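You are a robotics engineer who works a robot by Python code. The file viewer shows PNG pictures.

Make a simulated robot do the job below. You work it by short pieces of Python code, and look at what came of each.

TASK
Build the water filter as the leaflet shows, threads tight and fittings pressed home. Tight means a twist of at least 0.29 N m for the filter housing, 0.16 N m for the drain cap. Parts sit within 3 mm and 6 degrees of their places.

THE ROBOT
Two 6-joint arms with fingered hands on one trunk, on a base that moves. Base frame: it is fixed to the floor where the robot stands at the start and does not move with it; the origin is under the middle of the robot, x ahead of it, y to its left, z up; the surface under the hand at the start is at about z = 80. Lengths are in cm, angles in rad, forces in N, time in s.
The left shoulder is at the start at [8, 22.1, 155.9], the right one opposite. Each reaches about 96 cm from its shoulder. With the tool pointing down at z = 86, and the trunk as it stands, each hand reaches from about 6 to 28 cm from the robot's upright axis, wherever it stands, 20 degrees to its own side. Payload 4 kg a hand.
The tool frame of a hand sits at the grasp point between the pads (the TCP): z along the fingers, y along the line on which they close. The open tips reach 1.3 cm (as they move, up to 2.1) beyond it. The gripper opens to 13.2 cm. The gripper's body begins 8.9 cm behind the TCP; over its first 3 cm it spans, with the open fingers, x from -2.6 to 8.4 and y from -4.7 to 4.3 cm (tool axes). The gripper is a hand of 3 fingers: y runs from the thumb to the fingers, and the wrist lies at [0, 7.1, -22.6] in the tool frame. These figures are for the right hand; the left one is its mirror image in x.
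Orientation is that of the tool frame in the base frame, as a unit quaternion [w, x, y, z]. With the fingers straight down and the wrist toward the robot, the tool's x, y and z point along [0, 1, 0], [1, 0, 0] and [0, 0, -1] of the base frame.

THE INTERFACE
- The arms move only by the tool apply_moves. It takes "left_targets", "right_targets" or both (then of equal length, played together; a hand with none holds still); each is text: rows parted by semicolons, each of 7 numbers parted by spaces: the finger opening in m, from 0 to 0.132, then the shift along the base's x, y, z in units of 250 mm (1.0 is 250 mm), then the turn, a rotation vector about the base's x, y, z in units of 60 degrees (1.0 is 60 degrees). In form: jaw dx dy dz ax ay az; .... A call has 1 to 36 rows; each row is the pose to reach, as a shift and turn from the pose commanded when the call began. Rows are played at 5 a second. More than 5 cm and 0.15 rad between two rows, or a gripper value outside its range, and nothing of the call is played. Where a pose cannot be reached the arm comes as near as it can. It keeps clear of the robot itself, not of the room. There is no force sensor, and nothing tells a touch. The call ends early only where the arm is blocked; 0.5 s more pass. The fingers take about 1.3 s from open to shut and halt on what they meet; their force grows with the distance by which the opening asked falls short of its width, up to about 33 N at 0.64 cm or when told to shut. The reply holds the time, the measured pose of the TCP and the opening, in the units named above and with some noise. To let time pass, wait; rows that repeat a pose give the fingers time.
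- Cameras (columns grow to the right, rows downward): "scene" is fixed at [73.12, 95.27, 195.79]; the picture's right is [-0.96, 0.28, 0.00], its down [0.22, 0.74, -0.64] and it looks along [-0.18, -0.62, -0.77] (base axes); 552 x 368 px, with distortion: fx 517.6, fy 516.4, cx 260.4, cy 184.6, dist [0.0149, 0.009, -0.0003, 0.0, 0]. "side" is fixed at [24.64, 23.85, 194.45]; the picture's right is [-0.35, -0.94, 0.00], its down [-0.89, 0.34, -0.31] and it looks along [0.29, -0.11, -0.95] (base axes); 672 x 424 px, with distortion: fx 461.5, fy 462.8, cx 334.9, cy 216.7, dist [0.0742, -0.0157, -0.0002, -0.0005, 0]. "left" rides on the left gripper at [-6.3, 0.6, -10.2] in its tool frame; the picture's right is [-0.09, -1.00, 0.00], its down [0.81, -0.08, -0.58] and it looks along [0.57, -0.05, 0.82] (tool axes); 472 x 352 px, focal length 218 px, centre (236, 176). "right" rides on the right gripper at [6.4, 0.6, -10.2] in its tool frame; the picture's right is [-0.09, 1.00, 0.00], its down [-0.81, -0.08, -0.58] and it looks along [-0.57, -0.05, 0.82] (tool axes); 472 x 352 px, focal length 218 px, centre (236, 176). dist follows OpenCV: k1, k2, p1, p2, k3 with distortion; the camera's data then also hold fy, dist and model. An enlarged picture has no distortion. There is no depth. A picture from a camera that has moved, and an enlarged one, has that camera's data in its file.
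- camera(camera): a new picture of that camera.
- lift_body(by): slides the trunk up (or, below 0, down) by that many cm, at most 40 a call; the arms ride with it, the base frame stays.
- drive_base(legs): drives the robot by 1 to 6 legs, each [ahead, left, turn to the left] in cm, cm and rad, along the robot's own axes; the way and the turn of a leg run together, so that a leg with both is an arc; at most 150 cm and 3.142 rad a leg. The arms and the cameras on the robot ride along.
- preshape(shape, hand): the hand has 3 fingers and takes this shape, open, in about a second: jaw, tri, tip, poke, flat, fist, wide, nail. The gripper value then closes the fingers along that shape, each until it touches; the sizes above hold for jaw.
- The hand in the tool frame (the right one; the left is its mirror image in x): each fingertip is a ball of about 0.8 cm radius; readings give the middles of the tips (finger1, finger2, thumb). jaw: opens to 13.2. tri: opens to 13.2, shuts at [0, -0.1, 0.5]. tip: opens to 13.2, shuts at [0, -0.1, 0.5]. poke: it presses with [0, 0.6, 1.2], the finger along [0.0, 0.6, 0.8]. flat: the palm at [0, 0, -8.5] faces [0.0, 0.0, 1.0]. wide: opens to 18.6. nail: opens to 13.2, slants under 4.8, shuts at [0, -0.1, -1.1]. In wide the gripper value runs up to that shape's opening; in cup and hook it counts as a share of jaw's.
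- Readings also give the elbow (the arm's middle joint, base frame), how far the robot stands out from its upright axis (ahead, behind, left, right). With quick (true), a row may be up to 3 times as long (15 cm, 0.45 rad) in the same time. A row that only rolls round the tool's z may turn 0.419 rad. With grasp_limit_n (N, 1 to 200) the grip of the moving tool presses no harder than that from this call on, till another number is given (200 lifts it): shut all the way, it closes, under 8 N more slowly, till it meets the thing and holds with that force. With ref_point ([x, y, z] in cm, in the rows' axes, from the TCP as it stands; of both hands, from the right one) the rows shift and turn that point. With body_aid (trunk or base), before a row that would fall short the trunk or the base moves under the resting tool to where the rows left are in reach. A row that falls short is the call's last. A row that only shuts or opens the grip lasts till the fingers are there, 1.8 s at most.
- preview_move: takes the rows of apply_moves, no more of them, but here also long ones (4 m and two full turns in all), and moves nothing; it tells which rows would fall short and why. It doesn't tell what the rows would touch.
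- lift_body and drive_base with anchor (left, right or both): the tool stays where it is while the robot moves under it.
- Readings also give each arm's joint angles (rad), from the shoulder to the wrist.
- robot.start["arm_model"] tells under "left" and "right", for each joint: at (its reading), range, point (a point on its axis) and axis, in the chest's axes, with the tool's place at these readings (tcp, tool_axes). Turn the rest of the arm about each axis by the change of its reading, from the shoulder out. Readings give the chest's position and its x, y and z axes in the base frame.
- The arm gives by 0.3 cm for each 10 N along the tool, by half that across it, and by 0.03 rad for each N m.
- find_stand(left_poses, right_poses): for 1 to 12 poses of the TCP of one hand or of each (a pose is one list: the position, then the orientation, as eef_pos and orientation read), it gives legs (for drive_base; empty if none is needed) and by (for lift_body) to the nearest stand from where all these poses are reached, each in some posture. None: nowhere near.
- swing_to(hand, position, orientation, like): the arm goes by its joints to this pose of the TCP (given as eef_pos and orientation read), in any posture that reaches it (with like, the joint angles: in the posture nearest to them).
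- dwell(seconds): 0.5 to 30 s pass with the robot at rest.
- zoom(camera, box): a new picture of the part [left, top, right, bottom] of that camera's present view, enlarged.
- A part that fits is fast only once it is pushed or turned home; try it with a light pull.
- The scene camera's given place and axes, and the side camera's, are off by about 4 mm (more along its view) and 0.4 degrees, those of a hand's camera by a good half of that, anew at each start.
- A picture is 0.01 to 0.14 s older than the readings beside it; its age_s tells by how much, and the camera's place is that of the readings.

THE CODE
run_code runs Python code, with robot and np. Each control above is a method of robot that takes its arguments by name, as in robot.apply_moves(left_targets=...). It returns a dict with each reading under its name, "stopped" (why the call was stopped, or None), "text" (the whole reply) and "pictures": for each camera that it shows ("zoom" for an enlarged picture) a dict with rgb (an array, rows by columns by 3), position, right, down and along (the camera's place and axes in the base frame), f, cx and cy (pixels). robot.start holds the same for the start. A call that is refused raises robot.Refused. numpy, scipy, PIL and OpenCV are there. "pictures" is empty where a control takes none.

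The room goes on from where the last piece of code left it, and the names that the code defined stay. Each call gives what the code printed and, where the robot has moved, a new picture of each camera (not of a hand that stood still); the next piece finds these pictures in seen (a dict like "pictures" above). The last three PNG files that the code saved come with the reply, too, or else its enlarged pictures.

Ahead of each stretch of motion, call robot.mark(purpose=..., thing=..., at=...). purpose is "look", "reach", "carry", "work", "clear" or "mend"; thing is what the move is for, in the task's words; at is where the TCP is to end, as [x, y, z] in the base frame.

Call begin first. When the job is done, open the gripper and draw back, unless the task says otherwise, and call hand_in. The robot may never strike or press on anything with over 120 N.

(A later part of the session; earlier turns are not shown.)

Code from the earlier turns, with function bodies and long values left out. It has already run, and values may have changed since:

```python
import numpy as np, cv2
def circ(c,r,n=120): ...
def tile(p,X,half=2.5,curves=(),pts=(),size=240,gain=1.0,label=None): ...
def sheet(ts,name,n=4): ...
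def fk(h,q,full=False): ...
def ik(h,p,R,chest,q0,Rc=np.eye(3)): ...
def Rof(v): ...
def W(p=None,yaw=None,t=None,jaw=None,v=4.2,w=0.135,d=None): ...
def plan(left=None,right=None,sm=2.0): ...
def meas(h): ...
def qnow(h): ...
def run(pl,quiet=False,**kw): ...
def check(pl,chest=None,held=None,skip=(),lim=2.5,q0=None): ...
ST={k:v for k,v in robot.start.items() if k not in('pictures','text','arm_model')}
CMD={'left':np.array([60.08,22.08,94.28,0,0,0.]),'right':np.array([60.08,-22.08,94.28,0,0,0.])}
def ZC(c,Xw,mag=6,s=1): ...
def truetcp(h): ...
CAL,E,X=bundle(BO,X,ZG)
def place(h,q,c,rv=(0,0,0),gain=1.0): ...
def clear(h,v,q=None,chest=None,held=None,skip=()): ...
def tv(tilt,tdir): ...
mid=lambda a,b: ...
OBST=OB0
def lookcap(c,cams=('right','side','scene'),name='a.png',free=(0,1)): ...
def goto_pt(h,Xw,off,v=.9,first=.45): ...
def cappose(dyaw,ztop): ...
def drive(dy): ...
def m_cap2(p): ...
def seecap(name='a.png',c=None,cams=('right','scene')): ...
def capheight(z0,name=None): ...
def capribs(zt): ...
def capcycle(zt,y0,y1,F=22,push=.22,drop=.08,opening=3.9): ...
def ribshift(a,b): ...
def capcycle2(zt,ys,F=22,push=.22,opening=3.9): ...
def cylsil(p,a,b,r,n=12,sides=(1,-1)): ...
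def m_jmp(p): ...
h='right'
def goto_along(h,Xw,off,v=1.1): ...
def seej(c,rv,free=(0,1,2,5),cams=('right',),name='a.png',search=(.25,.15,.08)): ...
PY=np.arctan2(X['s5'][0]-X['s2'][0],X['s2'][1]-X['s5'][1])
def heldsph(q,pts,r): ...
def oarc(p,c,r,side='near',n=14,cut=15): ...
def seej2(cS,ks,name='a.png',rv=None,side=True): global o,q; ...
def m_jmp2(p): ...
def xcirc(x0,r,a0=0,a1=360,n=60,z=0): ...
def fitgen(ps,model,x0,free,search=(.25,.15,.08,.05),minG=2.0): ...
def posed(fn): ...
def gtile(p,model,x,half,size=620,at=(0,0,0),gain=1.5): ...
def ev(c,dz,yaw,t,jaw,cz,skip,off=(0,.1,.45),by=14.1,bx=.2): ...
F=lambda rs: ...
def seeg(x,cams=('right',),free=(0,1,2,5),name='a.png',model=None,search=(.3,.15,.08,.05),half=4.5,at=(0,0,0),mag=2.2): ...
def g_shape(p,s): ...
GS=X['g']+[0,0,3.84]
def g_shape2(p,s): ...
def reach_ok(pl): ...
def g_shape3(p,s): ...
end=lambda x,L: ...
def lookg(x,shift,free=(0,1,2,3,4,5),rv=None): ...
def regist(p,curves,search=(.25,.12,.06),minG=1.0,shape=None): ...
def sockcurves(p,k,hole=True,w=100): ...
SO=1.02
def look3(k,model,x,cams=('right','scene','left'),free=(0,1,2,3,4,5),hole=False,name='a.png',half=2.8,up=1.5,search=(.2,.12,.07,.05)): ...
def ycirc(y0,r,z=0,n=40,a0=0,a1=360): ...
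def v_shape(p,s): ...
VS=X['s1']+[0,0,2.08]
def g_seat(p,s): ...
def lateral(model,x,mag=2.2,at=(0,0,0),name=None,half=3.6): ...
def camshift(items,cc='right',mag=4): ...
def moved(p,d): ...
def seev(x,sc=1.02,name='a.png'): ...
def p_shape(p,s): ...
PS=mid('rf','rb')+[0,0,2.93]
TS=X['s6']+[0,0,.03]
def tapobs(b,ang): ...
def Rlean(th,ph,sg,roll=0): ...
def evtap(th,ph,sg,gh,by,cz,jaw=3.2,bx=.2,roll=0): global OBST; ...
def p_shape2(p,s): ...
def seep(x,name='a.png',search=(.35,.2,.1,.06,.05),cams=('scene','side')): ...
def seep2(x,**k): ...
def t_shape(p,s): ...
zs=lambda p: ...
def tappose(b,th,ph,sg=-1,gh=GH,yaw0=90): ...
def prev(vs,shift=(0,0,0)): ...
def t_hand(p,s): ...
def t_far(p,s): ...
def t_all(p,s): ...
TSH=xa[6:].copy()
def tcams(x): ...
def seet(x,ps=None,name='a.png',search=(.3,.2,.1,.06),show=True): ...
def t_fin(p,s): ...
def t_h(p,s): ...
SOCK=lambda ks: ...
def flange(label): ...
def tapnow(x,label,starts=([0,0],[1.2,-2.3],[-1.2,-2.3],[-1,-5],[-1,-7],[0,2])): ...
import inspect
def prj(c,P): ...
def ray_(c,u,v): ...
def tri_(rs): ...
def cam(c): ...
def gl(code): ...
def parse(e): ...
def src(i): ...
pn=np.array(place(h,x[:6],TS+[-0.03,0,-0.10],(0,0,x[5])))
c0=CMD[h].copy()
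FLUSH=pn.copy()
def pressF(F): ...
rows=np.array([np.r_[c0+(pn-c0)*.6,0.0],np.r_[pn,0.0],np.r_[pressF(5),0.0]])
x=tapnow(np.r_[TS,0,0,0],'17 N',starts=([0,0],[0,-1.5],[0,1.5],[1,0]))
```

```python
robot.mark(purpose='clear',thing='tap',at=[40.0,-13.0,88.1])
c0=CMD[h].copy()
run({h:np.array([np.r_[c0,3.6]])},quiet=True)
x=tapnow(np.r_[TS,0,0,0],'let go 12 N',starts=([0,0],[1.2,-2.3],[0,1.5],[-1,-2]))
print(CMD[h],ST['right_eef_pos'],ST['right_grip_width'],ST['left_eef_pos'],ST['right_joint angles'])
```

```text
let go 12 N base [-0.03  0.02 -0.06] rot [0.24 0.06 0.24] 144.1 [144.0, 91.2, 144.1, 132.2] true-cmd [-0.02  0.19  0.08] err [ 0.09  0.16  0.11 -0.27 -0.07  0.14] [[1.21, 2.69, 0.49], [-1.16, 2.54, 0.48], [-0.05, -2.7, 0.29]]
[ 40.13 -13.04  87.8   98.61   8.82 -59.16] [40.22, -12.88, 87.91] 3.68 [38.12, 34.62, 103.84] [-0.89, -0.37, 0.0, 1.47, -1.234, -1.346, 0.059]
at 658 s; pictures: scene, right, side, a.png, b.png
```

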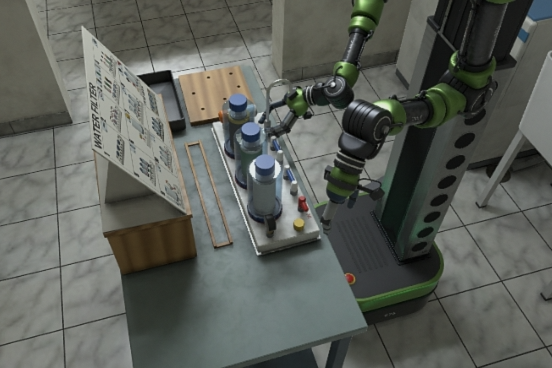

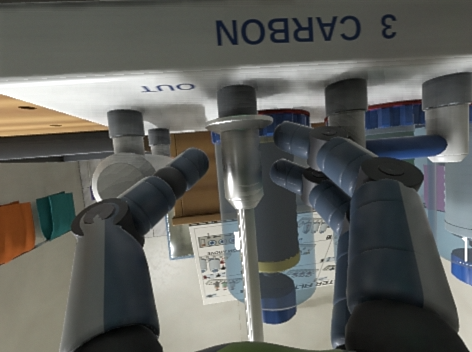

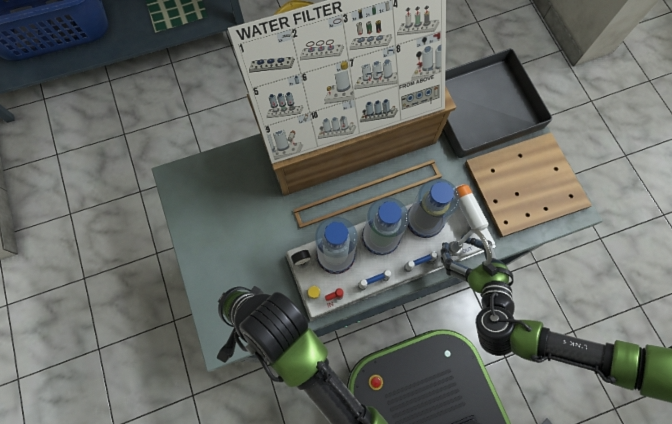

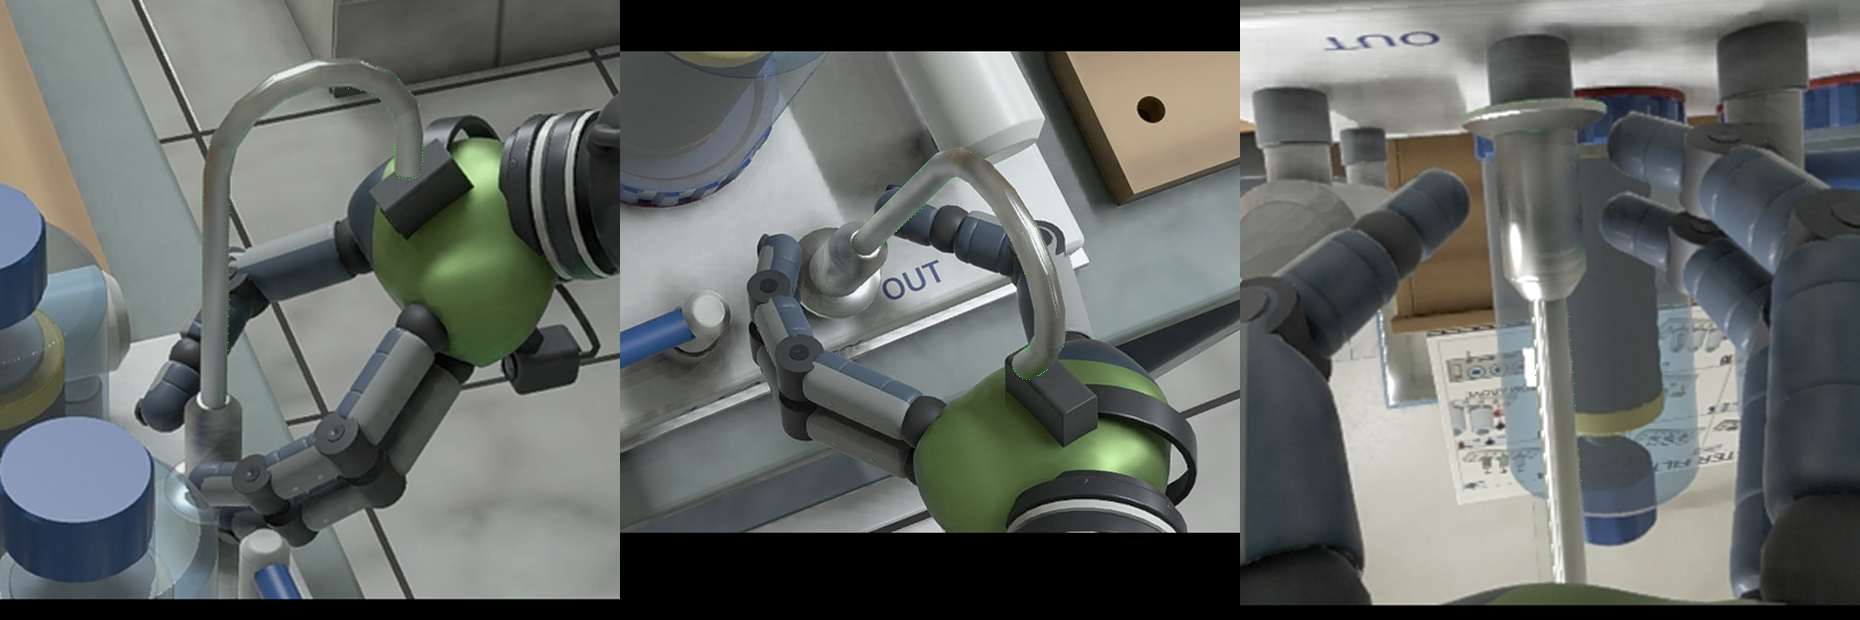

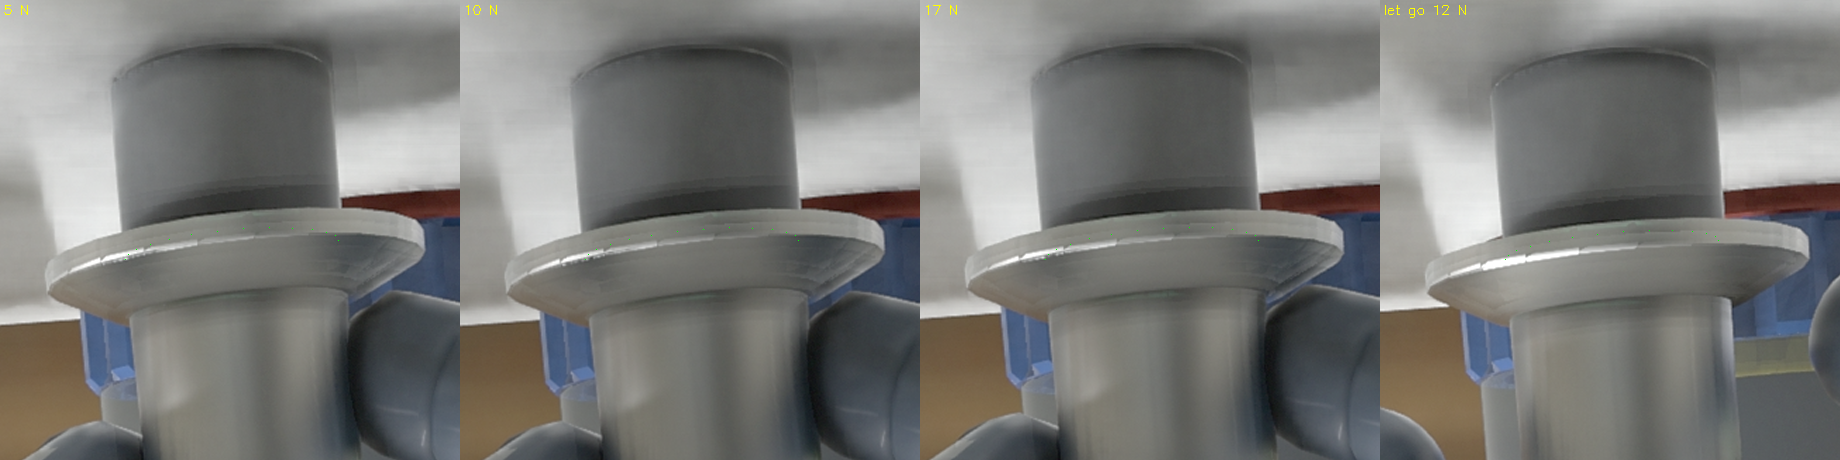

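```python
TG={'J45':mid('s4','s5')+[0,0,2.3],'J23':mid('s2','s3')+[0,0,2.3],'V':np.array(VS),'G':np.array(GS),'P':np.array(PS)}
print(TG)
BEF={k_:[ZC('scene',c_),ZC('side',c_)] for k_,c_ in TG.items()}
sheet([tile(BEF[k_][j_],TG[k_],4.6,size=370,gain=1.5) for j_ in (0,1) for k_ in TG],'a.png',5)
print({k_:(v_[0],np.round(v_[1],1).tolist(),v_[2:]) for k_,v_ in OBST.items() if k_ not in('hook',)})
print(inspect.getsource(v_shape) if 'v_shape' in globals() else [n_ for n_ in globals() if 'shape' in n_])
```

```text
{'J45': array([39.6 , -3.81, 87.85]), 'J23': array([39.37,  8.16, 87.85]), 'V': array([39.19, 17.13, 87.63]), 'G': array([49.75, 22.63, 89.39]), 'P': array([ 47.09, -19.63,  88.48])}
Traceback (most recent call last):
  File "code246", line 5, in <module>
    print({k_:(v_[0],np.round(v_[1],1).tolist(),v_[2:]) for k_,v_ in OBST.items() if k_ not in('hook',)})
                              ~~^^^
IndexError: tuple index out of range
at 658 s; pictures: a.png
```

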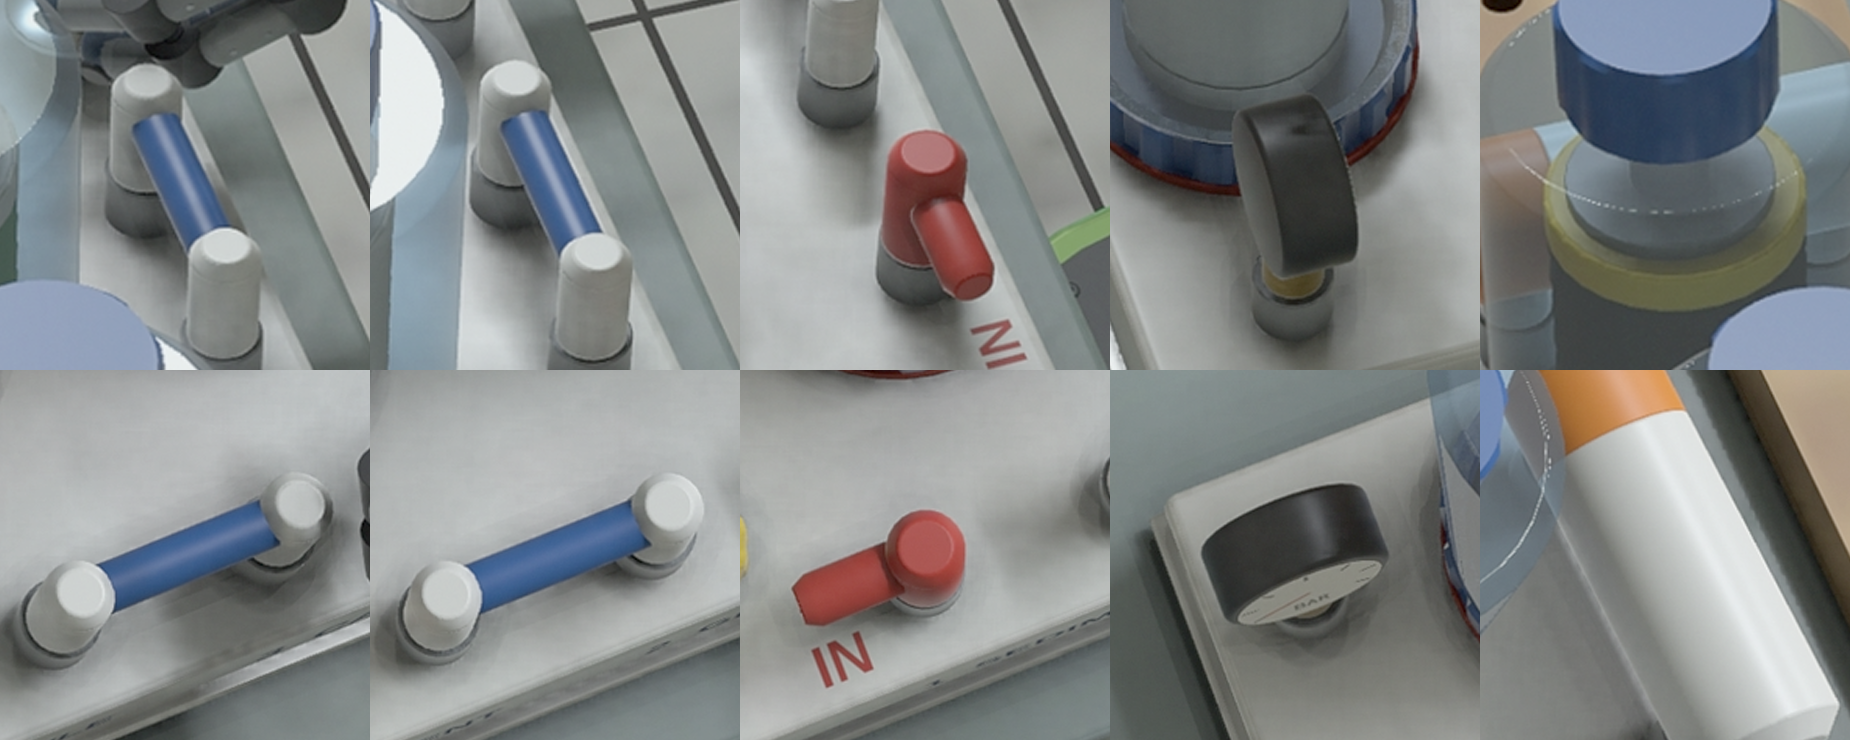

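```python
TOP={'J45':np.r_[TG['J45'][:2],87.86+.58],'J23':np.r_[TG['J23'][:2],87.86+.58],'V':np.r_[X['s1'][:2],88.95],'G':np.r_[X['g'][:2],91.55],'P':np.r_[TG['P'][:2],90.48]}
def presspose(hh,k,yaw,lean,ldir):
    # the wrist leans by 'lean' toward the base direction ldir (deg)
    t=tv(lean,ldir); R=Rof([0,0,0,yaw,*t]); B=np.array([[1.2,.8,.5],[-1.2,.8,.5],[0,-.9,.4]])
    z=(B@R.T)[:,2]; i=int(z.argmin())
    return np.r_[TOP[k]+[0,0,.8]-R@B[i],yaw,t],i,np.sort(z)[1]-z.min()
print(Rof([0,0,0,0,*tv(20,180)])[:,2])
chest=np.array(ST['chest position'],float)
def survey(hh,k,yaws,leans,dirs):
    out=[]
    for yaw in yaws:
        for lean in leans:
            for dr_ in dirs:
                ld=(yaw-90 if hh=='left' else yaw+90)+dr_
                v,i,gap=presspose(hh,k,yaw,lean,ld)
                qq,e,m=ik(hh,v[:3],Rof(v),chest,qnow(hh))
                c,_=clear(hh,np.r_[v,0],qq,chest)
                kk=min((x_ for x_ in c if x_!=k and x_[0]!='s' and x_ not in('rf','rb','g')),key=lambda x_:c[x_][0])
                el=fk(hh,qq,True)[2][2][0]+chest
                out.append((yaw,lean,round(ld%360),i,round(gap,2),round(e,2),round(float(np.min(m)),2),kk,round(float(c[kk][0]),1),np.round(el,0).tolist()))
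    return out
for k in('J45','J23','V'):
    print(k)
    for o_ in survey('left',k,(-100,-120,-140),(20,30),(0,)): print(o_)
print('G')
for o_ in survey('left','G',(-120,-140,-160),(20,30),(0,)): print(o_)
print('P')
for o_ in survey('right','P',(100,120,140),(20,30,40),(0,)): print(o_)
```

```text
[ 0.34 -0.   -0.94]
J45
(-100, 20, 170, 1, np.float64(0.5), np.float64(0.0), 0.26, 'hook', 2.4, [10.0, 17.0, 117.0])
(-100, 30, 170, 1, np.float64(0.69), np.float64(0.0), 0.32, 'hook', 3.3, [9.0, 19.0, 117.0])
(-120, 20, 150, 1, np.float64(0.5), np.float64(0.0), 0.51, 'H2', 2.4, [8.0, 20.0, 117.0])
(-120, 30, 150, 1, np.float64(0.69), np.float64(0.0), 0.62, 'H2', 2.8, [6.0, 22.0, 117.0])
(-140, 20, 130, 1, np.float64(0.5), np.float64(0.0), 0.79, 'H2', 1.9, [7.0, 22.0, 117.0])
(-140, 30, 130, 1, np.float64(0.69), np.float64(0.0), 0.88, 'H2', 2.0, [4.0, 24.0, 117.0])
J23
(-100, 20, 170, 1, np.float64(0.5), np.float64(0.0), 0.43, 'H1', 3.4, [4.0, 23.0, 117.0])
(-100, 30, 170, 1, np.float64(0.69), np.float64(0.0), 0.52, 'H1', 3.9, [2.0, 25.0, 118.0])
(-120, 20, 150, 1, np.float64(0.5), np.float64(0.0), 0.72, 'H1', 2.4, [2.0, 25.0, 117.0])
(-120, 30, 150, 1, np.float64(0.69), np.float64(0.0), 0.76, 'H1', 2.8, [-1.0, 26.0, 118.0])
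(-140, 20, 130, 1, np.float64(0.5), np.float64(0.0), 0.75, 'H1', 1.9, [0.0, 25.0, 118.0])
(-140, 30, 130, 1, np.float64(0.69), np.float64(0.0), 0.74, 'H1', 2.0, [-3.0, 25.0, 119.0])
V
(-100, 20, 170, 1, np.float64(0.5), np.float64(0.0), 0.63, 'H1', 2.3, [-0.0, 24.0, 118.0])
(-100, 30, 170, 1, np.float64(0.69), np.float64(0.0), 0.72, 'H1', 2.5, [-3.0, 25.0, 119.0])
(-120, 20, 150, 1, np.float64(0.5), np.float64(0.0), 0.7, 'H1', 2.4, [-3.0, 23.0, 118.0])
(-120, 30, 150, 1, np.float64(0.69), np.float64(0.0), 0.69, 'H1', 2.6, [-6.0, 24.0, 119.0])
(-140, 20, 130, 1, np.float64(0.5), np.float64(0.0), 0.68, 'H1', 2.7, [-3.0, 22.0, 119.0])
(-140, 30, 130, 1, np.float64(0.69), np.float64(0.0), 0.69, 'H1', 2.8, [-6.0, 21.0, 119.0])
G
(-120, 20, 150, 1, np.float64(0.5), np.float64(0.0), 0.83, 'H1', 0.4, [6.0, 21.0, 117.0])
(-120, 30, 150, 1, np.float64(0.69), np.float64(0.0), 0.8, 'H1', 0.7, [3.0, 21.0, 117.0])
(-140, 20, 130, 1, np.float64(0.5), np.float64(0.0), 0.67, 'H1', 0.5, [6.0, 21.0, 117.0])
(-140, 30, 130, 1, np.float64(0.69), np.float64(0.0), 0.55, 'H1', 1.0, [5.0, 20.0, 117.0])
(-160, 20, 110, 1, np.float64(0.5), np.float64(0.0), 0.09, 'H1', 0.9, [8.0, 21.0, 117.0])
(-160, 30, 110, 1, np.float64(0.69), np.float64(0.0), -0.07, 'H1', 1.2, [7.0, 21.0, 117.0])
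P
(100, 20, 190, 0, np.float64(0.5), np.float64(0.0), 0.63, 'H3', 2.2, [6.0, -24.0, 117.0])
(100, 30, 190, 0, np.float64(0.69), np.float64(0.0), 0.79, 'hook', 1.3, [3.0, -25.0, 117.0])
(100, 40, 190, 0, np.float64(0.85), np.float64(0.0), 0.81, 'hook', 0.5, [0.0, -26.0, 118.0])
(120, 20, 210, 0, np.float64(0.5), np.float64(0.0), 0.81, 'H3', 2.3, [4.0, -24.0, 117.0])
(120, 30, 210, 0, np.float64(0.69), np.float64(0.0), 0.78, 'H3', 2.8, [1.0, -24.0, 117.0])
(120, 40, 210, 0, np.float64(0.85), np.float64(0.0), 0.79, 'H3', 3.4, [-1.0, -24.0, 118.0])
(140, 20, 230, 0, np.float64(0.5), np.float64(0.0), 0.79, 'H3', 2.7, [4.0, -24.0, 117.0])
(140, 30, 230, 0, np.float64(0.69), np.float64(0.0), 0.79, 'H3', 3.1, [2.0, -23.0, 117.0])
(140, 40, 230, 0, np.float64(0.85), np.float64(0.0), 0.64, 'H3', 3.3, [0.0, -22.0, 118.0])
at 658 s; pictures: none, as the robot has not moved
```

```python
res_=[]
for yaw in(-100,-115,-130,-145):
    for lean in(25,35,45):
        for ld in(80,95,110,125,140):
            v,i,gap=presspose('left','G',yaw,lean,ld)
            qq,e,m=ik('left',v[:3],Rof(v),chest,qnow('left')); c,_=clear('left',np.r_[v,0],qq,chest)
            res_.append((round(float(min(c['H1'][0],c['H1k'][0])),2),yaw,lean,ld,i,round(float(gap),2),round(float(np.min(m)),2),round(float(e),2)))
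for o_ in sorted(res_,reverse=True):
    if o_[6]>.25 and o_[5]>.2 and o_[0]>.9: print(o_)
PP_={'J45':('left',-120,25,150),'J23':('left',-120,22,150),'V':('left',-125,22,145),'P':('right',120,30,210)}
PV={k:presspose(hh,k,a_,b_,c_)[0] for k,(hh,a_,b_,c_) in PP_.items()}
print(PV)
c0=CMD['right'].copy(); z0=Rof(c0)[:,2]; u_=z0.copy(); u_[2]*=.45; u_/=np.linalg.norm(u_)
vP=PV['P']; vJ=PV['J45']
wr=[W(c0[:3]-u_*3.2,v=1.2),W(c0[:3]-u_*5.2+[0,-1,0],v=2),W([35.6,-20.5,91.2],108,tv(50,200),v=3,jaw=0),W([41,-23,94.5],116,tv(38,210),v=3.2),W(vP[:3]+[-.4,-.3,3.2],vP[3],vP[4:6],v=2.6)]
wl=[W([37.2,18,98.5],-128,tv(14,150),jaw=0),W([38.2,2,94],-121,tv(24,150)),W(vJ[:3]+[-.3,.3,2.6],vJ[3],vJ[4:6],v=2.6),W(vJ[:3]+[0,0,1.2],v=1.4)]
pl=plan(left=wl,right=wr); check(pl,lim=2.5); print(reach_ok(pl))
for v in pl['right']:
    c=clear('right',v)[0]; print(np.round(v,1),{k:round(float(c[k][0]),1) for k in('hook','tap','tapf','J45','P','plate')})
```

```text
(2.12, -130, 45, 125, 1, 0.58, 0.49, 0.0)
(1.83, -115, 45, 140, 1, 0.58, 0.83, 0.0)
(1.8, -100, 45, 95, 2, 0.87, 0.57, 0.0)
(1.75, -100, 45, 80, 2, 1.13, 0.42, 0.0)
(1.66, -100, 45, 110, 2, 0.55, 0.76, 0.0)
(1.56, -130, 45, 140, 1, 0.92, 0.67, 0.0)
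(1.55, -115, 45, 95, 2, 0.55, 0.72, 0.0)
(1.54, -100, 35, 80, 2, 0.89, 0.43, 0.0)
(1.54, -115, 45, 80, 2, 0.87, 0.55, 0.0)
(1.54, -130, 35, 125, 1, 0.49, 0.68, 0.0)
(1.45, -130, 45, 80, 2, 0.55, 0.5, 0.0)
(1.44, -100, 35, 95, 2, 0.68, 0.55, 0.0)
(1.42, -145, 35, 125, 1, 0.77, 0.27, 0.0)
(1.35, -115, 35, 140, 1, 0.49, 0.81, 0.0)
(1.34, -115, 35, 80, 2, 0.68, 0.57, 0.0)
(1.3, -115, 35, 95, 2, 0.42, 0.71, 0.0)
(1.24, -130, 35, 80, 2, 0.42, 0.58, 0.0)
(1.19, -100, 35, 110, 2, 0.42, 0.7, 0.0)
(1.1, -145, 25, 110, 1, 0.39, 0.4, 0.0)
(1.05, -130, 35, 140, 1, 0.77, 0.81, 0.0)
(1.03, -145, 35, 140, 1, 1.0, 0.41, 0.0)
(0.93, -130, 25, 125, 1, 0.39, 0.81, 0.0)
(0.92, -115, 25, 140, 1, 0.39, 0.82, 0.0)
{'J45': array([  40.76,   -3.56,   90.2 , -120.  ,  -12.5 ,  -21.65]), 'J23': array([  40.57,    8.39,   90.15, -120.  ,  -11.  ,  -19.05]), 'V': array([  40.41,   17.26,   90.66, -125.  ,  -12.62,  -18.02]), 'P': array([ 48.18, -19.93,  92.31, 120.  ,  15.  , -25.98])}
left rows 14 ikerr 0.00 margin 0.25 (row 0 joint 5) maxdq 0.24 qend [-0.88 -0.12  1.65 -0.8  -1.47 -0.99] {'J45': (0.8, 13, 10)}
right rows 14 ikerr 0.00 margin 0.51 (row 7 joint 1) maxdq 0.50 qend [-0.13 -0.29  1.9  -0.58 -0.96 -1.59] {'plate': (1.7, 0, 0), 's5': (1.9, 0, 1), 's6': (0.8, 0, 0), 'J45': (1.4, 0, 12), 'P': (1.7, 0, 21), 'tap': (0.3, 0, 0), 'tapf': (-0.2, 0, 0), 'hook': (1.1, 2, 10)}
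arm-arm 5.1
True
[ 39.9 -13.1  87.9  98.6   8.8 -59.2   3.6] {'hook': 1.4, 'tap': 0.3, 'tapf': -0.2, 'J45': 1.4, 'P': 1.7, 'plate': 1.7}
[ 39.1 -13.2  88.1  98.6   8.8 -59.2   3.6] {'hook': 1.1, 'tap': 0.4, 'tapf': 0.1, 'J45': 1.8, 'P': 2.2, 'plate': 1.9}
[ 38.1 -13.4  88.3  98.6   8.8 -59.2   3.6] {'hook': 1.1, 'tap': 0.5, 'tapf': 0.7, 'J45': 2.3, 'P': 2.8, 'plate': 2.2}
[ 36.9 -13.7  88.7  98.6   8.8 -59.2   3.6] {'hook': 1.5, 'tap': 0.9, 'tapf': 1.5, 'J45': 3.1, 'P': 3.5, 'plate': 2.5}
[ 35.6 -14.8  89.1  99.1   9.2 -58.6   3.6] {'hook': 2.1, 'tap': 1.6, 'tapf': 2.5, 'J45': 4.7, 'P': 4.2, 'plate': 3.3}
[ 35.3 -16.7  89.8 101.8  11.6 -55.1   0. ] {'hook': 3.2, 'tap': 2.6, 'tapf': 3.8, 'J45': 8.1, 'P': 4.8, 'plate': 4.0}
[ 35.5 -19.   90.7 105.6  15.  -50.    0. ] {'hook': 4.3, 'tap': 4.3, 'tapf': 5.6, 'J45': 10.3, 'P': 4.4, 'plate': 4.9}
[ 36.7 -20.9  91.8 109.4  17.3 -44.5   0. ] {'hook': 5.2, 'tap': 5.7, 'tapf': 7.1, 'J45': 12.0, 'P': 3.9, 'plate': 5.8}
[ 38.9 -22.   93.2 112.9  18.3 -38.4   0. ] {'hook': 6.0, 'tap': 6.9, 'tapf': 8.4, 'J45': 13.4, 'P': 3.4, 'plate': 7.2}
[ 41.2 -22.6  94.4 115.8  18.5 -33.2   0. ] {'hook': 6.0, 'tap': 7.9, 'tapf': 9.5, 'J45': 14.4, 'P': 3.2, 'plate': 8.4}
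[ 43.5 -22.   94.9 117.5  17.5 -30.4   0. ] {'hook': 5.5, 'tap': 7.9, 'tapf': 9.8, 'J45': 14.3, 'P': 2.8, 'plate': 8.9}
[ 45.7 -21.1  95.2 118.8  16.2 -28.1   0. ] {'hook': 5.6, 'tap': 8.0, 'tapf': 10.1, 'J45': 14.0, 'P': 2.8, 'plate': 9.3}
[ 47.4 -20.4  95.5 119.8  15.2 -26.4   0. ] {'hook': 5.8, 'tap': 8.4, 'tapf': 10.7, 'J45': 14.1, 'P': 3.0, 'plate': 9.5}
[ 47.8 -20.2  95.5 120.   15.  -26.    0. ] {'hook': 5.8, 'tap': 8.5, 'tapf': 10.8, 'J45': 14.1, 'P': 3.1, 'plate': 9.6}
at 658 s; pictures: scene, side
```

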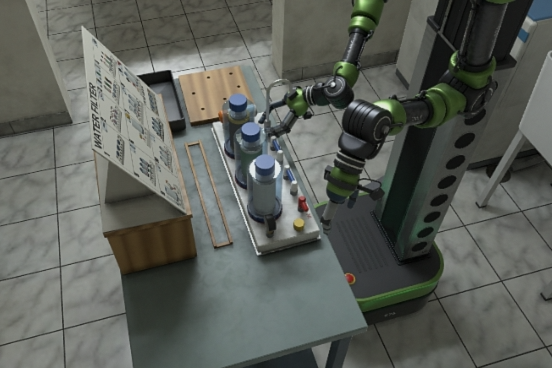

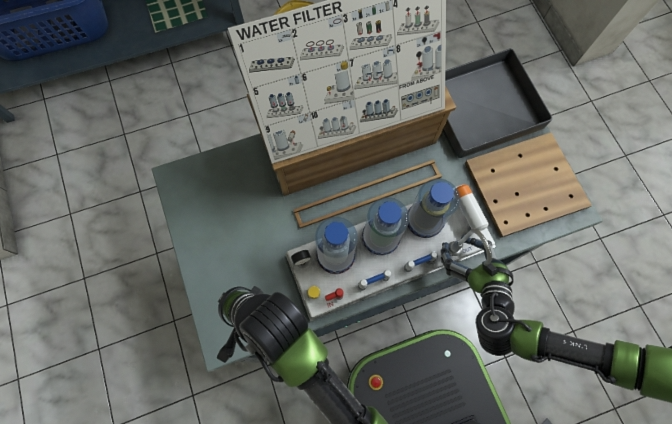

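```python
wr=[W(c0[:3]-u_*.5+[0,0,.2],v=.6,jaw=4.3),W(c0[:3]-u_*3.3+[0,0,.15],v=1.3),W(c0[:3]-u_*5.3+[0,-1,0],v=2),W([35.6,-20.5,91.2],108,tv(50,200),v=3,jaw=0,w=.11),W([41,-23,94.5],116,tv(38,210),v=3.2,w=.11),W(vP[:3]+[-.4,-.3,3.2],vP[3],vP[4:6],v=2.6,w=.11)]
pl=plan(left=wl,right=wr); check(pl,lim=2.5); assert reach_ok(pl)
print(pl['right'][:8].round(1))
robot.mark(purpose='mend',thing='jumper link',at=list(np.round(pl['left'][-1,:3],1)))
run(pl,grasp_limit_n=30)
print(ST['left_fingertips'],ST['right_fingertips'])
def tapfar(label):
    ps=[ZC('scene',TS+[-3,0,9],5),ZC('side',TS+[-3,0,9],5.5)]
    xx,s=fitgen(ps,posed(t_all),np.r_[TS+[0,0,-.08],0,0,PY,TSH],[0,1,3,4,5],search=(.4,.25,.15,.08,.05),minG=1.5)
    print(label,'base',xx[:3]-TS,'rot',np.degrees(xx[3:6]-[0,0,PY]),s); return xx,ps
xx,ps=tapfar('tap')
sheet([gtile(p_,posed(t_all),xx,11,at=(-3.5,0,8),gain=1.3,size=620) for p_ in ps]+[tile(ZC('left',TOP['J45'],2),TOP['J45'],5,size=620,gain=1.4)],'a.png',3)
```

```text
left rows 15 ikerr 0.00 margin 0.24 (row 0 joint 5) maxdq 0.23 qend [-0.88 -0.12  1.65 -0.8  -1.47 -0.99] {'J45': (0.8, 14, 10)}
right rows 15 ikerr 0.00 margin 0.51 (row 7 joint 1) maxdq 0.43 qend [-0.13 -0.29  1.9  -0.58 -0.96 -1.59] {'plate': (1.7, 0, 0), 's5': (1.6, 0, 1), 's6': (1.1, 0, 0), 'J45': (1.1, 0, 12), 'P': (1.4, 0, 21), 'tap': (0.7, 0, 0), 'tapf': (0.1, 0, 0), 'hook': (1.3, 2, 10)}
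arm-arm 5.1
[[ 40.  -13.1  87.9  98.6   8.8 -59.2   4.3]
 [ 39.5 -13.1  88.1  98.6   8.8 -59.2   4.3]
 [ 38.5 -13.3  88.4  98.6   8.8 -59.2   4.3]
 [ 37.3 -13.5  88.7  98.6   8.8 -59.2   4.3]
 [ 35.9 -14.3  89.   98.7   8.9 -59.    4.3]
 [ 35.2 -15.9  89.5 100.4  10.4 -56.8   0. ]
 [ 35.3 -17.8  90.2 103.6  13.2 -52.7   0. ]
 [ 35.7 -19.7  91.  106.9  16.  -48.4   0. ]]
left cmd [  40.76   -3.56   91.4  -120.    -12.5   -21.65] err [ 0.06  0.02 -0.09 -0.15  0.31 -0.06] grip 0.0 q [-0.89 -0.12  1.66 -0.81 -1.47 -0.99]
right cmd [ 47.78 -20.23  95.51 120.    15.   -25.98] err [ 0.01  0.2   0.05 -0.14 -0.1   0.21] grip 0.0 q [-0.15 -0.3   1.91 -0.59 -0.98 -1.58]
t 661.9 chest [0.23, -1.2, 154.55]
[[-1.18, 0.02, 0.33], [1.18, -0.01, 0.35], [0.01, 0.22, -0.08]] [[1.21, 0.02, 0.37], [-1.18, 0.18, 0.39], [0.02, 0.17, 0.02]]
tap base [-0.02  0.07 -0.08] rot [ 0.48  0.01 -0.05] 0.88
at 664 s; pictures: scene, right, left, side, a.png
```

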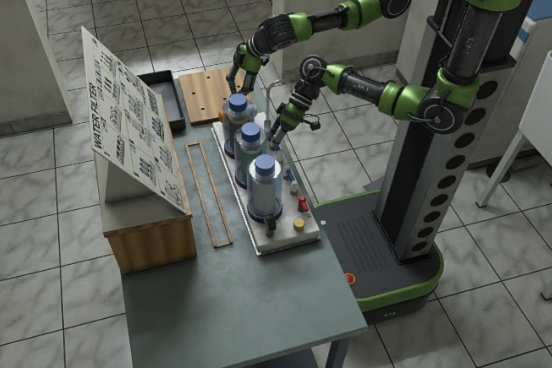

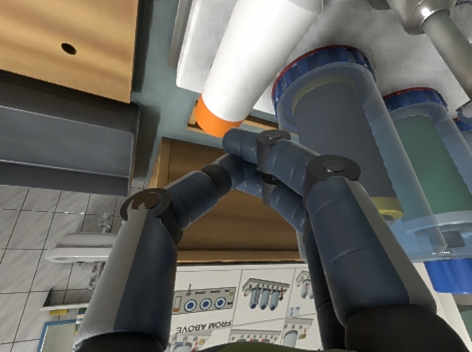

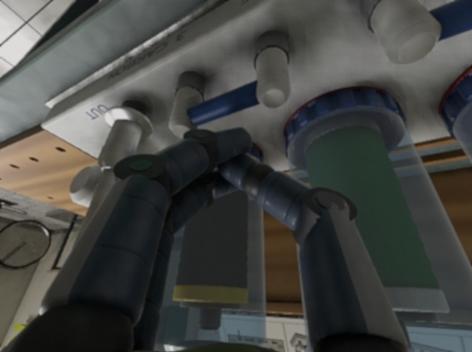

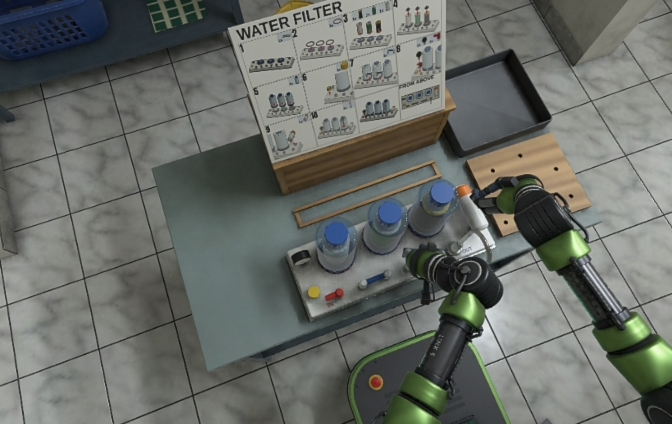

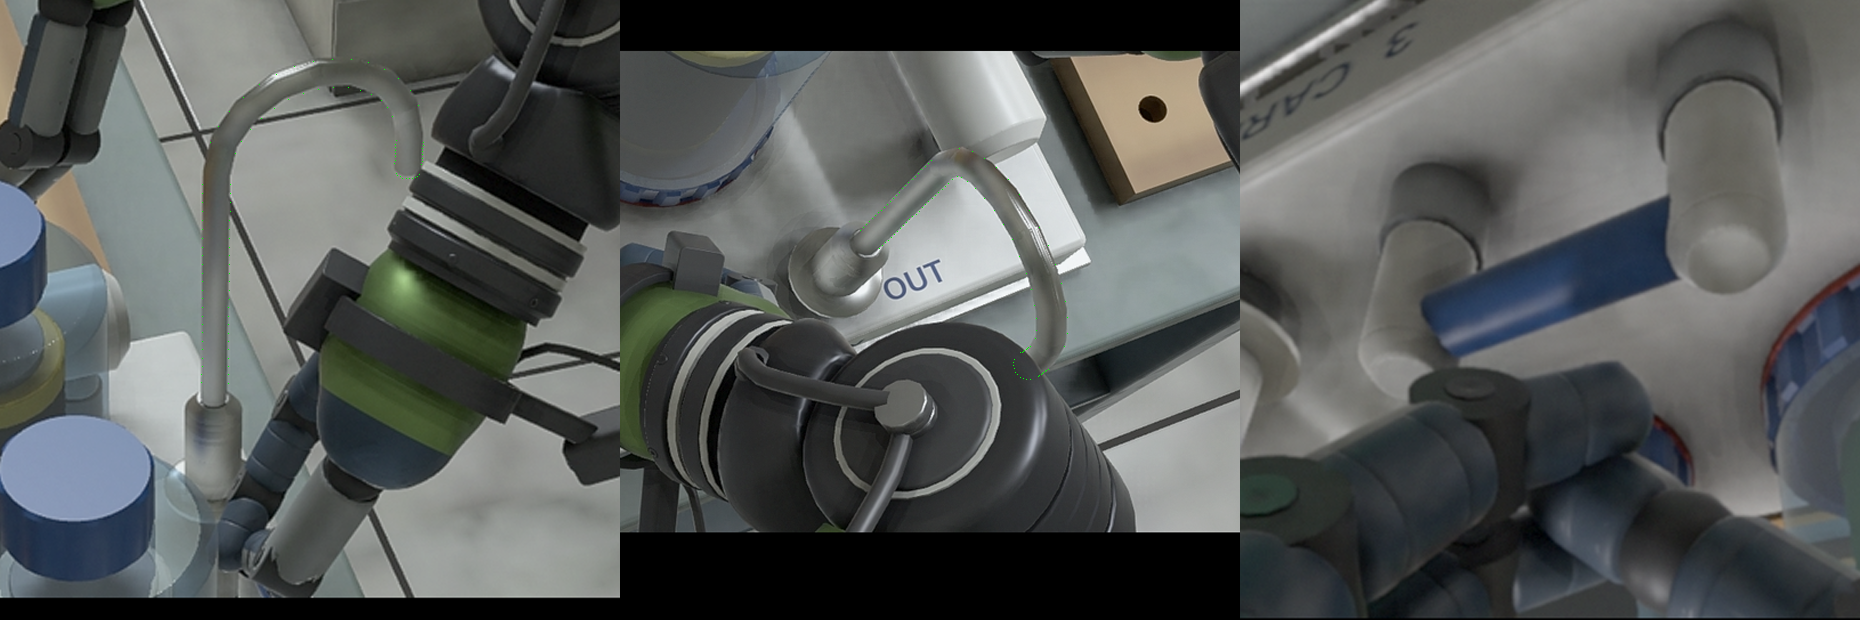

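```python
def skit(ks): return [(X[k],(lambda p,k=k: sockcurves(p,k,False,w=80))) for k in ks]
def handoff(hh,ks,show='b.png'):
    dc,s,ps=camshift(skit(ks),cc=hh,mag=4); vt=truetcp(hh)+dc
    if show: sheet([tile(p_,X[k],2.2,curves=[cv-dc for cv in p_['cv']],size=400,gain=1.8) for p_,k in zip(ps,ks)],show,len(ks))
    print(hh,'dc',dc,s,'true-cmd',vt-CMD[hh][:3],'read-cmd',meas(hh)[:3]-CMD[hh][:3]); return vt-CMD[hh][:3]
oL=handoff('left',['s5','s4','s3'])
def ball(hh,v,i):
    return v[:3]+Rof(v)@np.array(ST[hh+'_fingertips'][i])
v=np.r_[CMD['left'][:3]+oL,CMD['left'][3:]]
bl=[ball('left',v,i) for i in range(3)]
print([np.round(b_-TOP['J45'],2) for b_ in bl])
# the ball drawn into the fixed cameras' and the hand's pictures
def sphcurve(p,c,r):
    d=c-p['position']; d/=np.linalg.norm(d); a=np.cross(d,[0,0,1.]); a/=np.linalg.norm(a); b=np.cross(d,a); t=np.linspace(0,2*np.pi,40)[:,None]
    return c+r*(np.cos(t)*a+np.sin(t)*b)
ps=[ZC('scene',bl[0]),ZC('side',bl[0])]
sheet([tile(p_,bl[0]-[0,0,1],4,curves=[sphcurve(p_,b_,.8) for b_ in bl],size=700,gain=1.7) for p_ in ps],'a.png',2)
```

```text
left dc [-0.19  0.03 -0.19] 0.79 true-cmd [ 0.06  0.02 -0.37] read-cmd [ 0.06  0.02 -0.09]
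[array([0.41, 0.72, 1.79]), array([ 2.28, -0.33,  2.77]), array([1.09, 0.1 , 2.67])]
at 669 s; pictures: b.png, a.png
```

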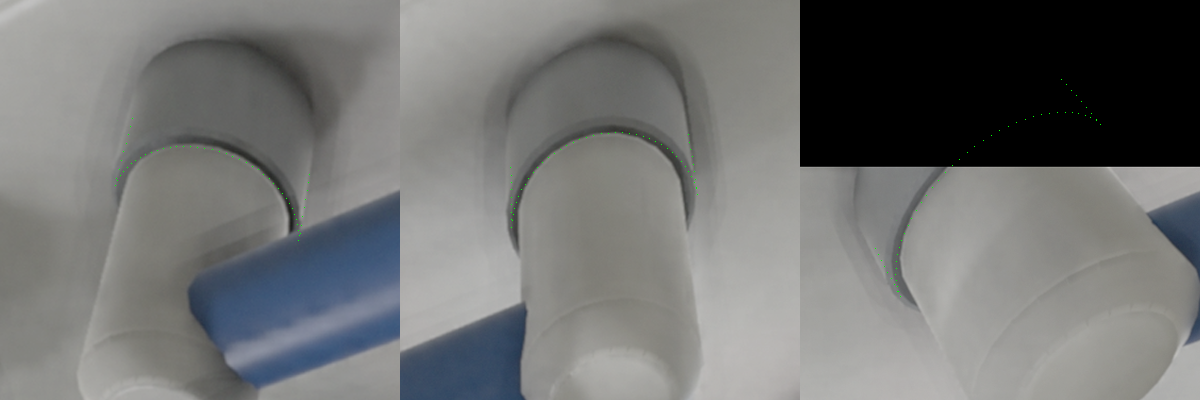

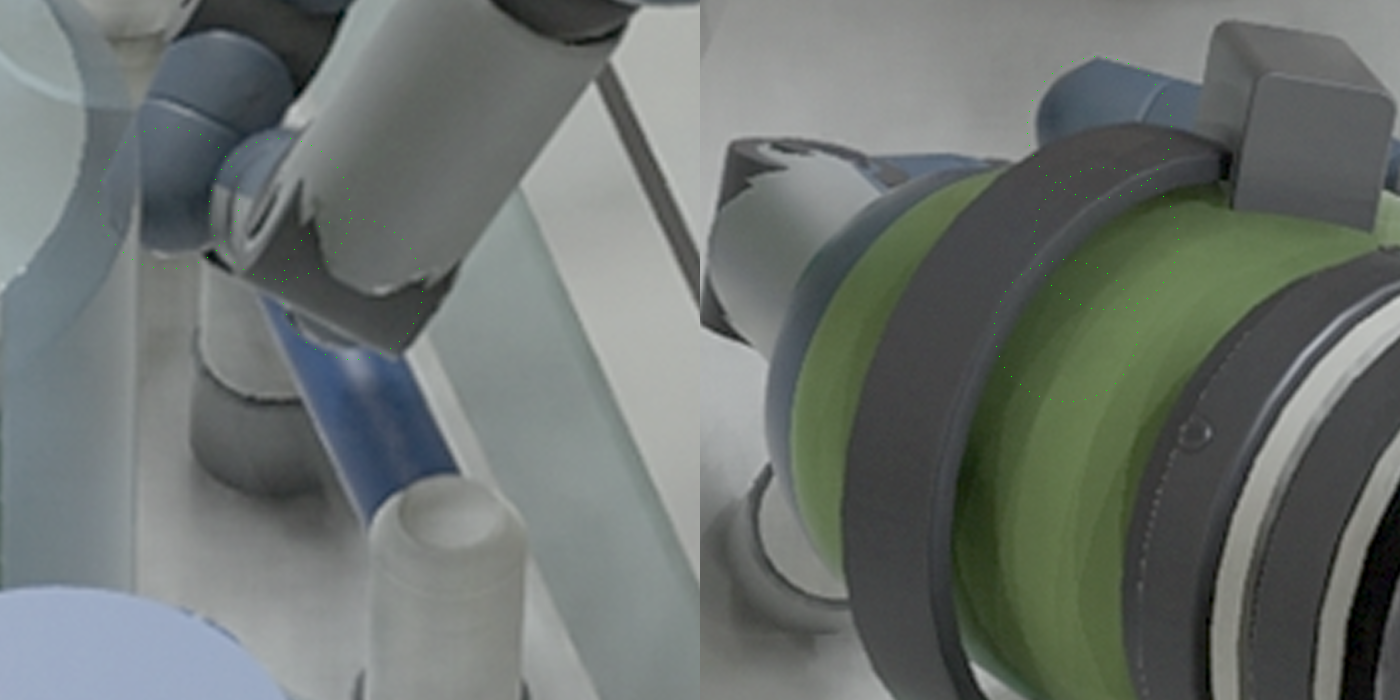

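```python
def arcn(p,c,r,w=75,n=30):
    d=p['position']-c; a0=np.arctan2(d[1],d[0]); a_=a0+np.radians(np.linspace(-w,w,n)); return c+r*np.c_[np.cos(a_),np.sin(a_),np.zeros(n)]
def elb(p,k,r=.9):
    c=X[k]; return [arcn(p,c+[0,0,.02],r)]+cylsil(p,c+[0,0,.3],c+[0,0,1.5],r,10)+[arcn(p,np.r_[c[:2],84.0],SO,w=60)]
def jitems(a,b):
    A,B=X[a]+[0,0,2.3],X[b]+[0,0,2.3]
    return [(X[a]+[0,0,.3],lambda p:elb(p,a)),(X[b]+[0,0,.3],lambda p:elb(p,b)),((A+B)/2,lambda p:cylsil(p,A+(B-A)*.3,A+(B-A)*.7,.58,16))]
def handoff(hh,items,show='b.png',mag=4):
    dc,s,ps=camshift(items,cc=hh,mag=mag); vt=truetcp(hh)+dc
    if show: sheet([tile(p_,it[0],2.6,curves=[cv-dc for cv in p_['cv']],size=560,gain=1.8) for p_,it in zip(ps,items)],show,len(items))
    print(hh,'dc',dc,s,'true-cmd',vt-CMD[hh][:3],'read-cmd',meas(hh)[:3]-CMD[hh][:3]); return vt-CMD[hh][:3]
print(SO)
oL=handoff('left',jitems('s5','s4'))
v=np.r_[CMD['left'][:3]+oL,CMD['left'][3:]]
print([np.round(ball('left',v,i)-TOP['J45'],2) for i in range(3)])
```

```text
1.02
left dc [-0.2   0.07  0.1 ] 0.83 true-cmd [ 0.05  0.06 -0.09] read-cmd [ 0.06  0.02 -0.09]
[array([0.39, 0.76, 2.08]), array([ 2.26, -0.28,  3.06]), array([1.07, 0.14, 2.95])]
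at 672 s; pictures: b.png
```

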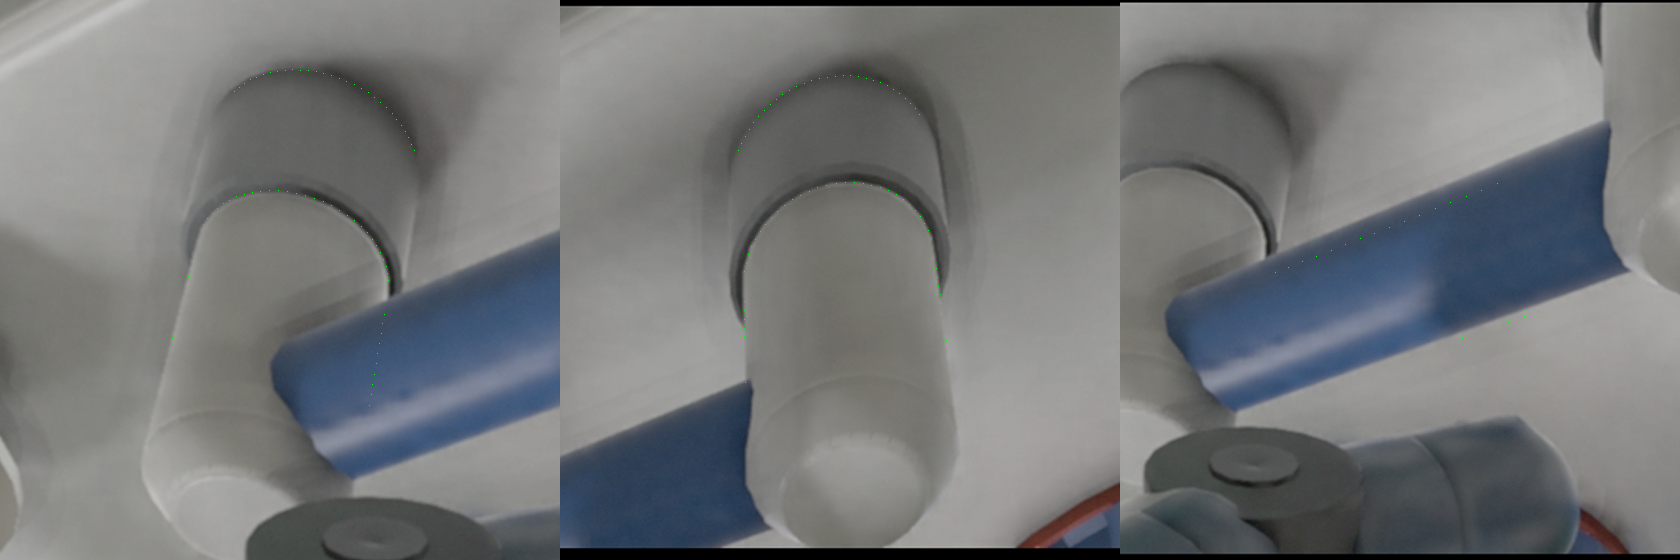

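```python
dcL=oL-(truetcp('left')-CMD['left'][:3])
pL=moved(ZC('left',TG['J45'],3),dcL)
def m_tube(p,x,xr=None):
    A,B=X['s5']+[0,0,x[0]],X['s4']+[0,0,x[0]]
    return cylsil(p,A+(B-A)*.3,A+(B-A)*.7,x[1],16)+[circ(X['s4']+[0,0,x[2]],.6,30)]
xt_,s=fitgen([pL],m_tube,[2.1,.58,3.1],[0,1,2],search=(.3,.15,.08,.05)); print(xt_,s)
ps=[BEF['J45'][0],BEF['J45'][1]]
xt2,s=fitgen(ps,m_tube,[2.1,.58,3.1],[0,1,2],search=(.3,.15,.08,.05)); print(xt2,s)
sheet([tile(p_,TG['J45'],4.2,curves=m_tube(p_,xt_),size=600,gain=1.7) for p_ in [pL]+ps],'a.png',3)
```

```text
[2.14 0.63 3.13] 0.95
[2.08 0.64 3.12] 0.93
at 675 s; pictures: a.png
```

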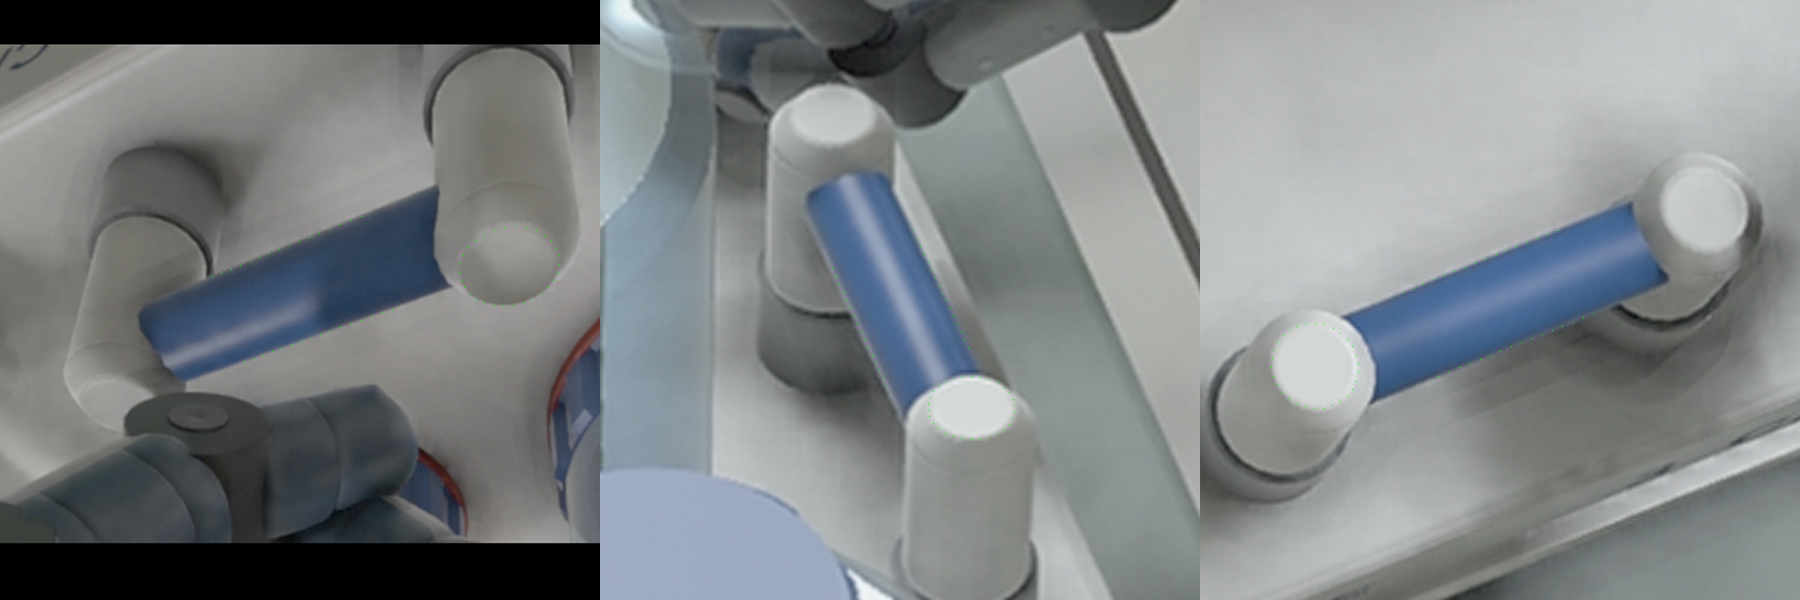

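```python
TOP['J45'][2]=TOP['J23'][2]=88.30
TIP={hh:np.array(ST[hh+'_fingertips'][0]) for hh in('left','right')}
def contact(hh,k,yaw,t,off,adj=(0,0,0)):
    R=Rof([0,0,0,yaw,*t]); return np.r_[TOP[k]+np.array(adj)+[0,0,.8]-R@TIP[hh]-off,yaw,t]
def pushvec(v,depth):
    z=Rof(v)[:,2]; C=.015*np.eye(3)+.015*np.outer(z,z); d=C@[0,0,-1.]; return d/-d[2]*depth
vc=contact('left','J45',-120,CMD['left'][4:6],oL,(-.08,.15,0)); dp=pushvec(vc,.9); print(vc,dp)
robot.mark(purpose='mend',thing='jumper link',at=list(np.round(vc[:3],1)))
pl=plan(left=[W(vc[:3]+[0,0,.55],v=.8),W(vc[:3],v=.6),W(vc[:3]+dp,v=.5)],sm=1); assert reach_ok(pl); run(pl,quiet=True)
def pressed(hh,k,name='a.png'):
    v=meas(hh); b=ball(hh,v,0); lag=v[:3]-CMD[hh][:3]
    print(k,'read-cmd',lag,'tip-top',np.round(b-TOP[k],2),ST[hh+'_fingertips'],'t',ST['clock'])
    sheet([tile(ZC(hh,TOP[k],3),TOP[k],4,size=600,gain=1.7),tile(ZC('scene',TOP[k]),TOP[k],4.5,size=600,gain=1.6)],name,2)
pressed('left','J45')
```

```text
[  40.29   -4.17   89.98 -120.    -12.5   -21.65] [ 0.16 -0.09 -0.9 ]
J45 read-cmd [-0.24 -0.37  0.44] tip-top [-0.14  0.16  0.85] [[-1.19, -0.47, -0.15], [1.18, -0.01, 0.35], [0.0, 0.22, -0.11]] t 676.3
at 677 s; pictures: scene, left, side, a.png
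```

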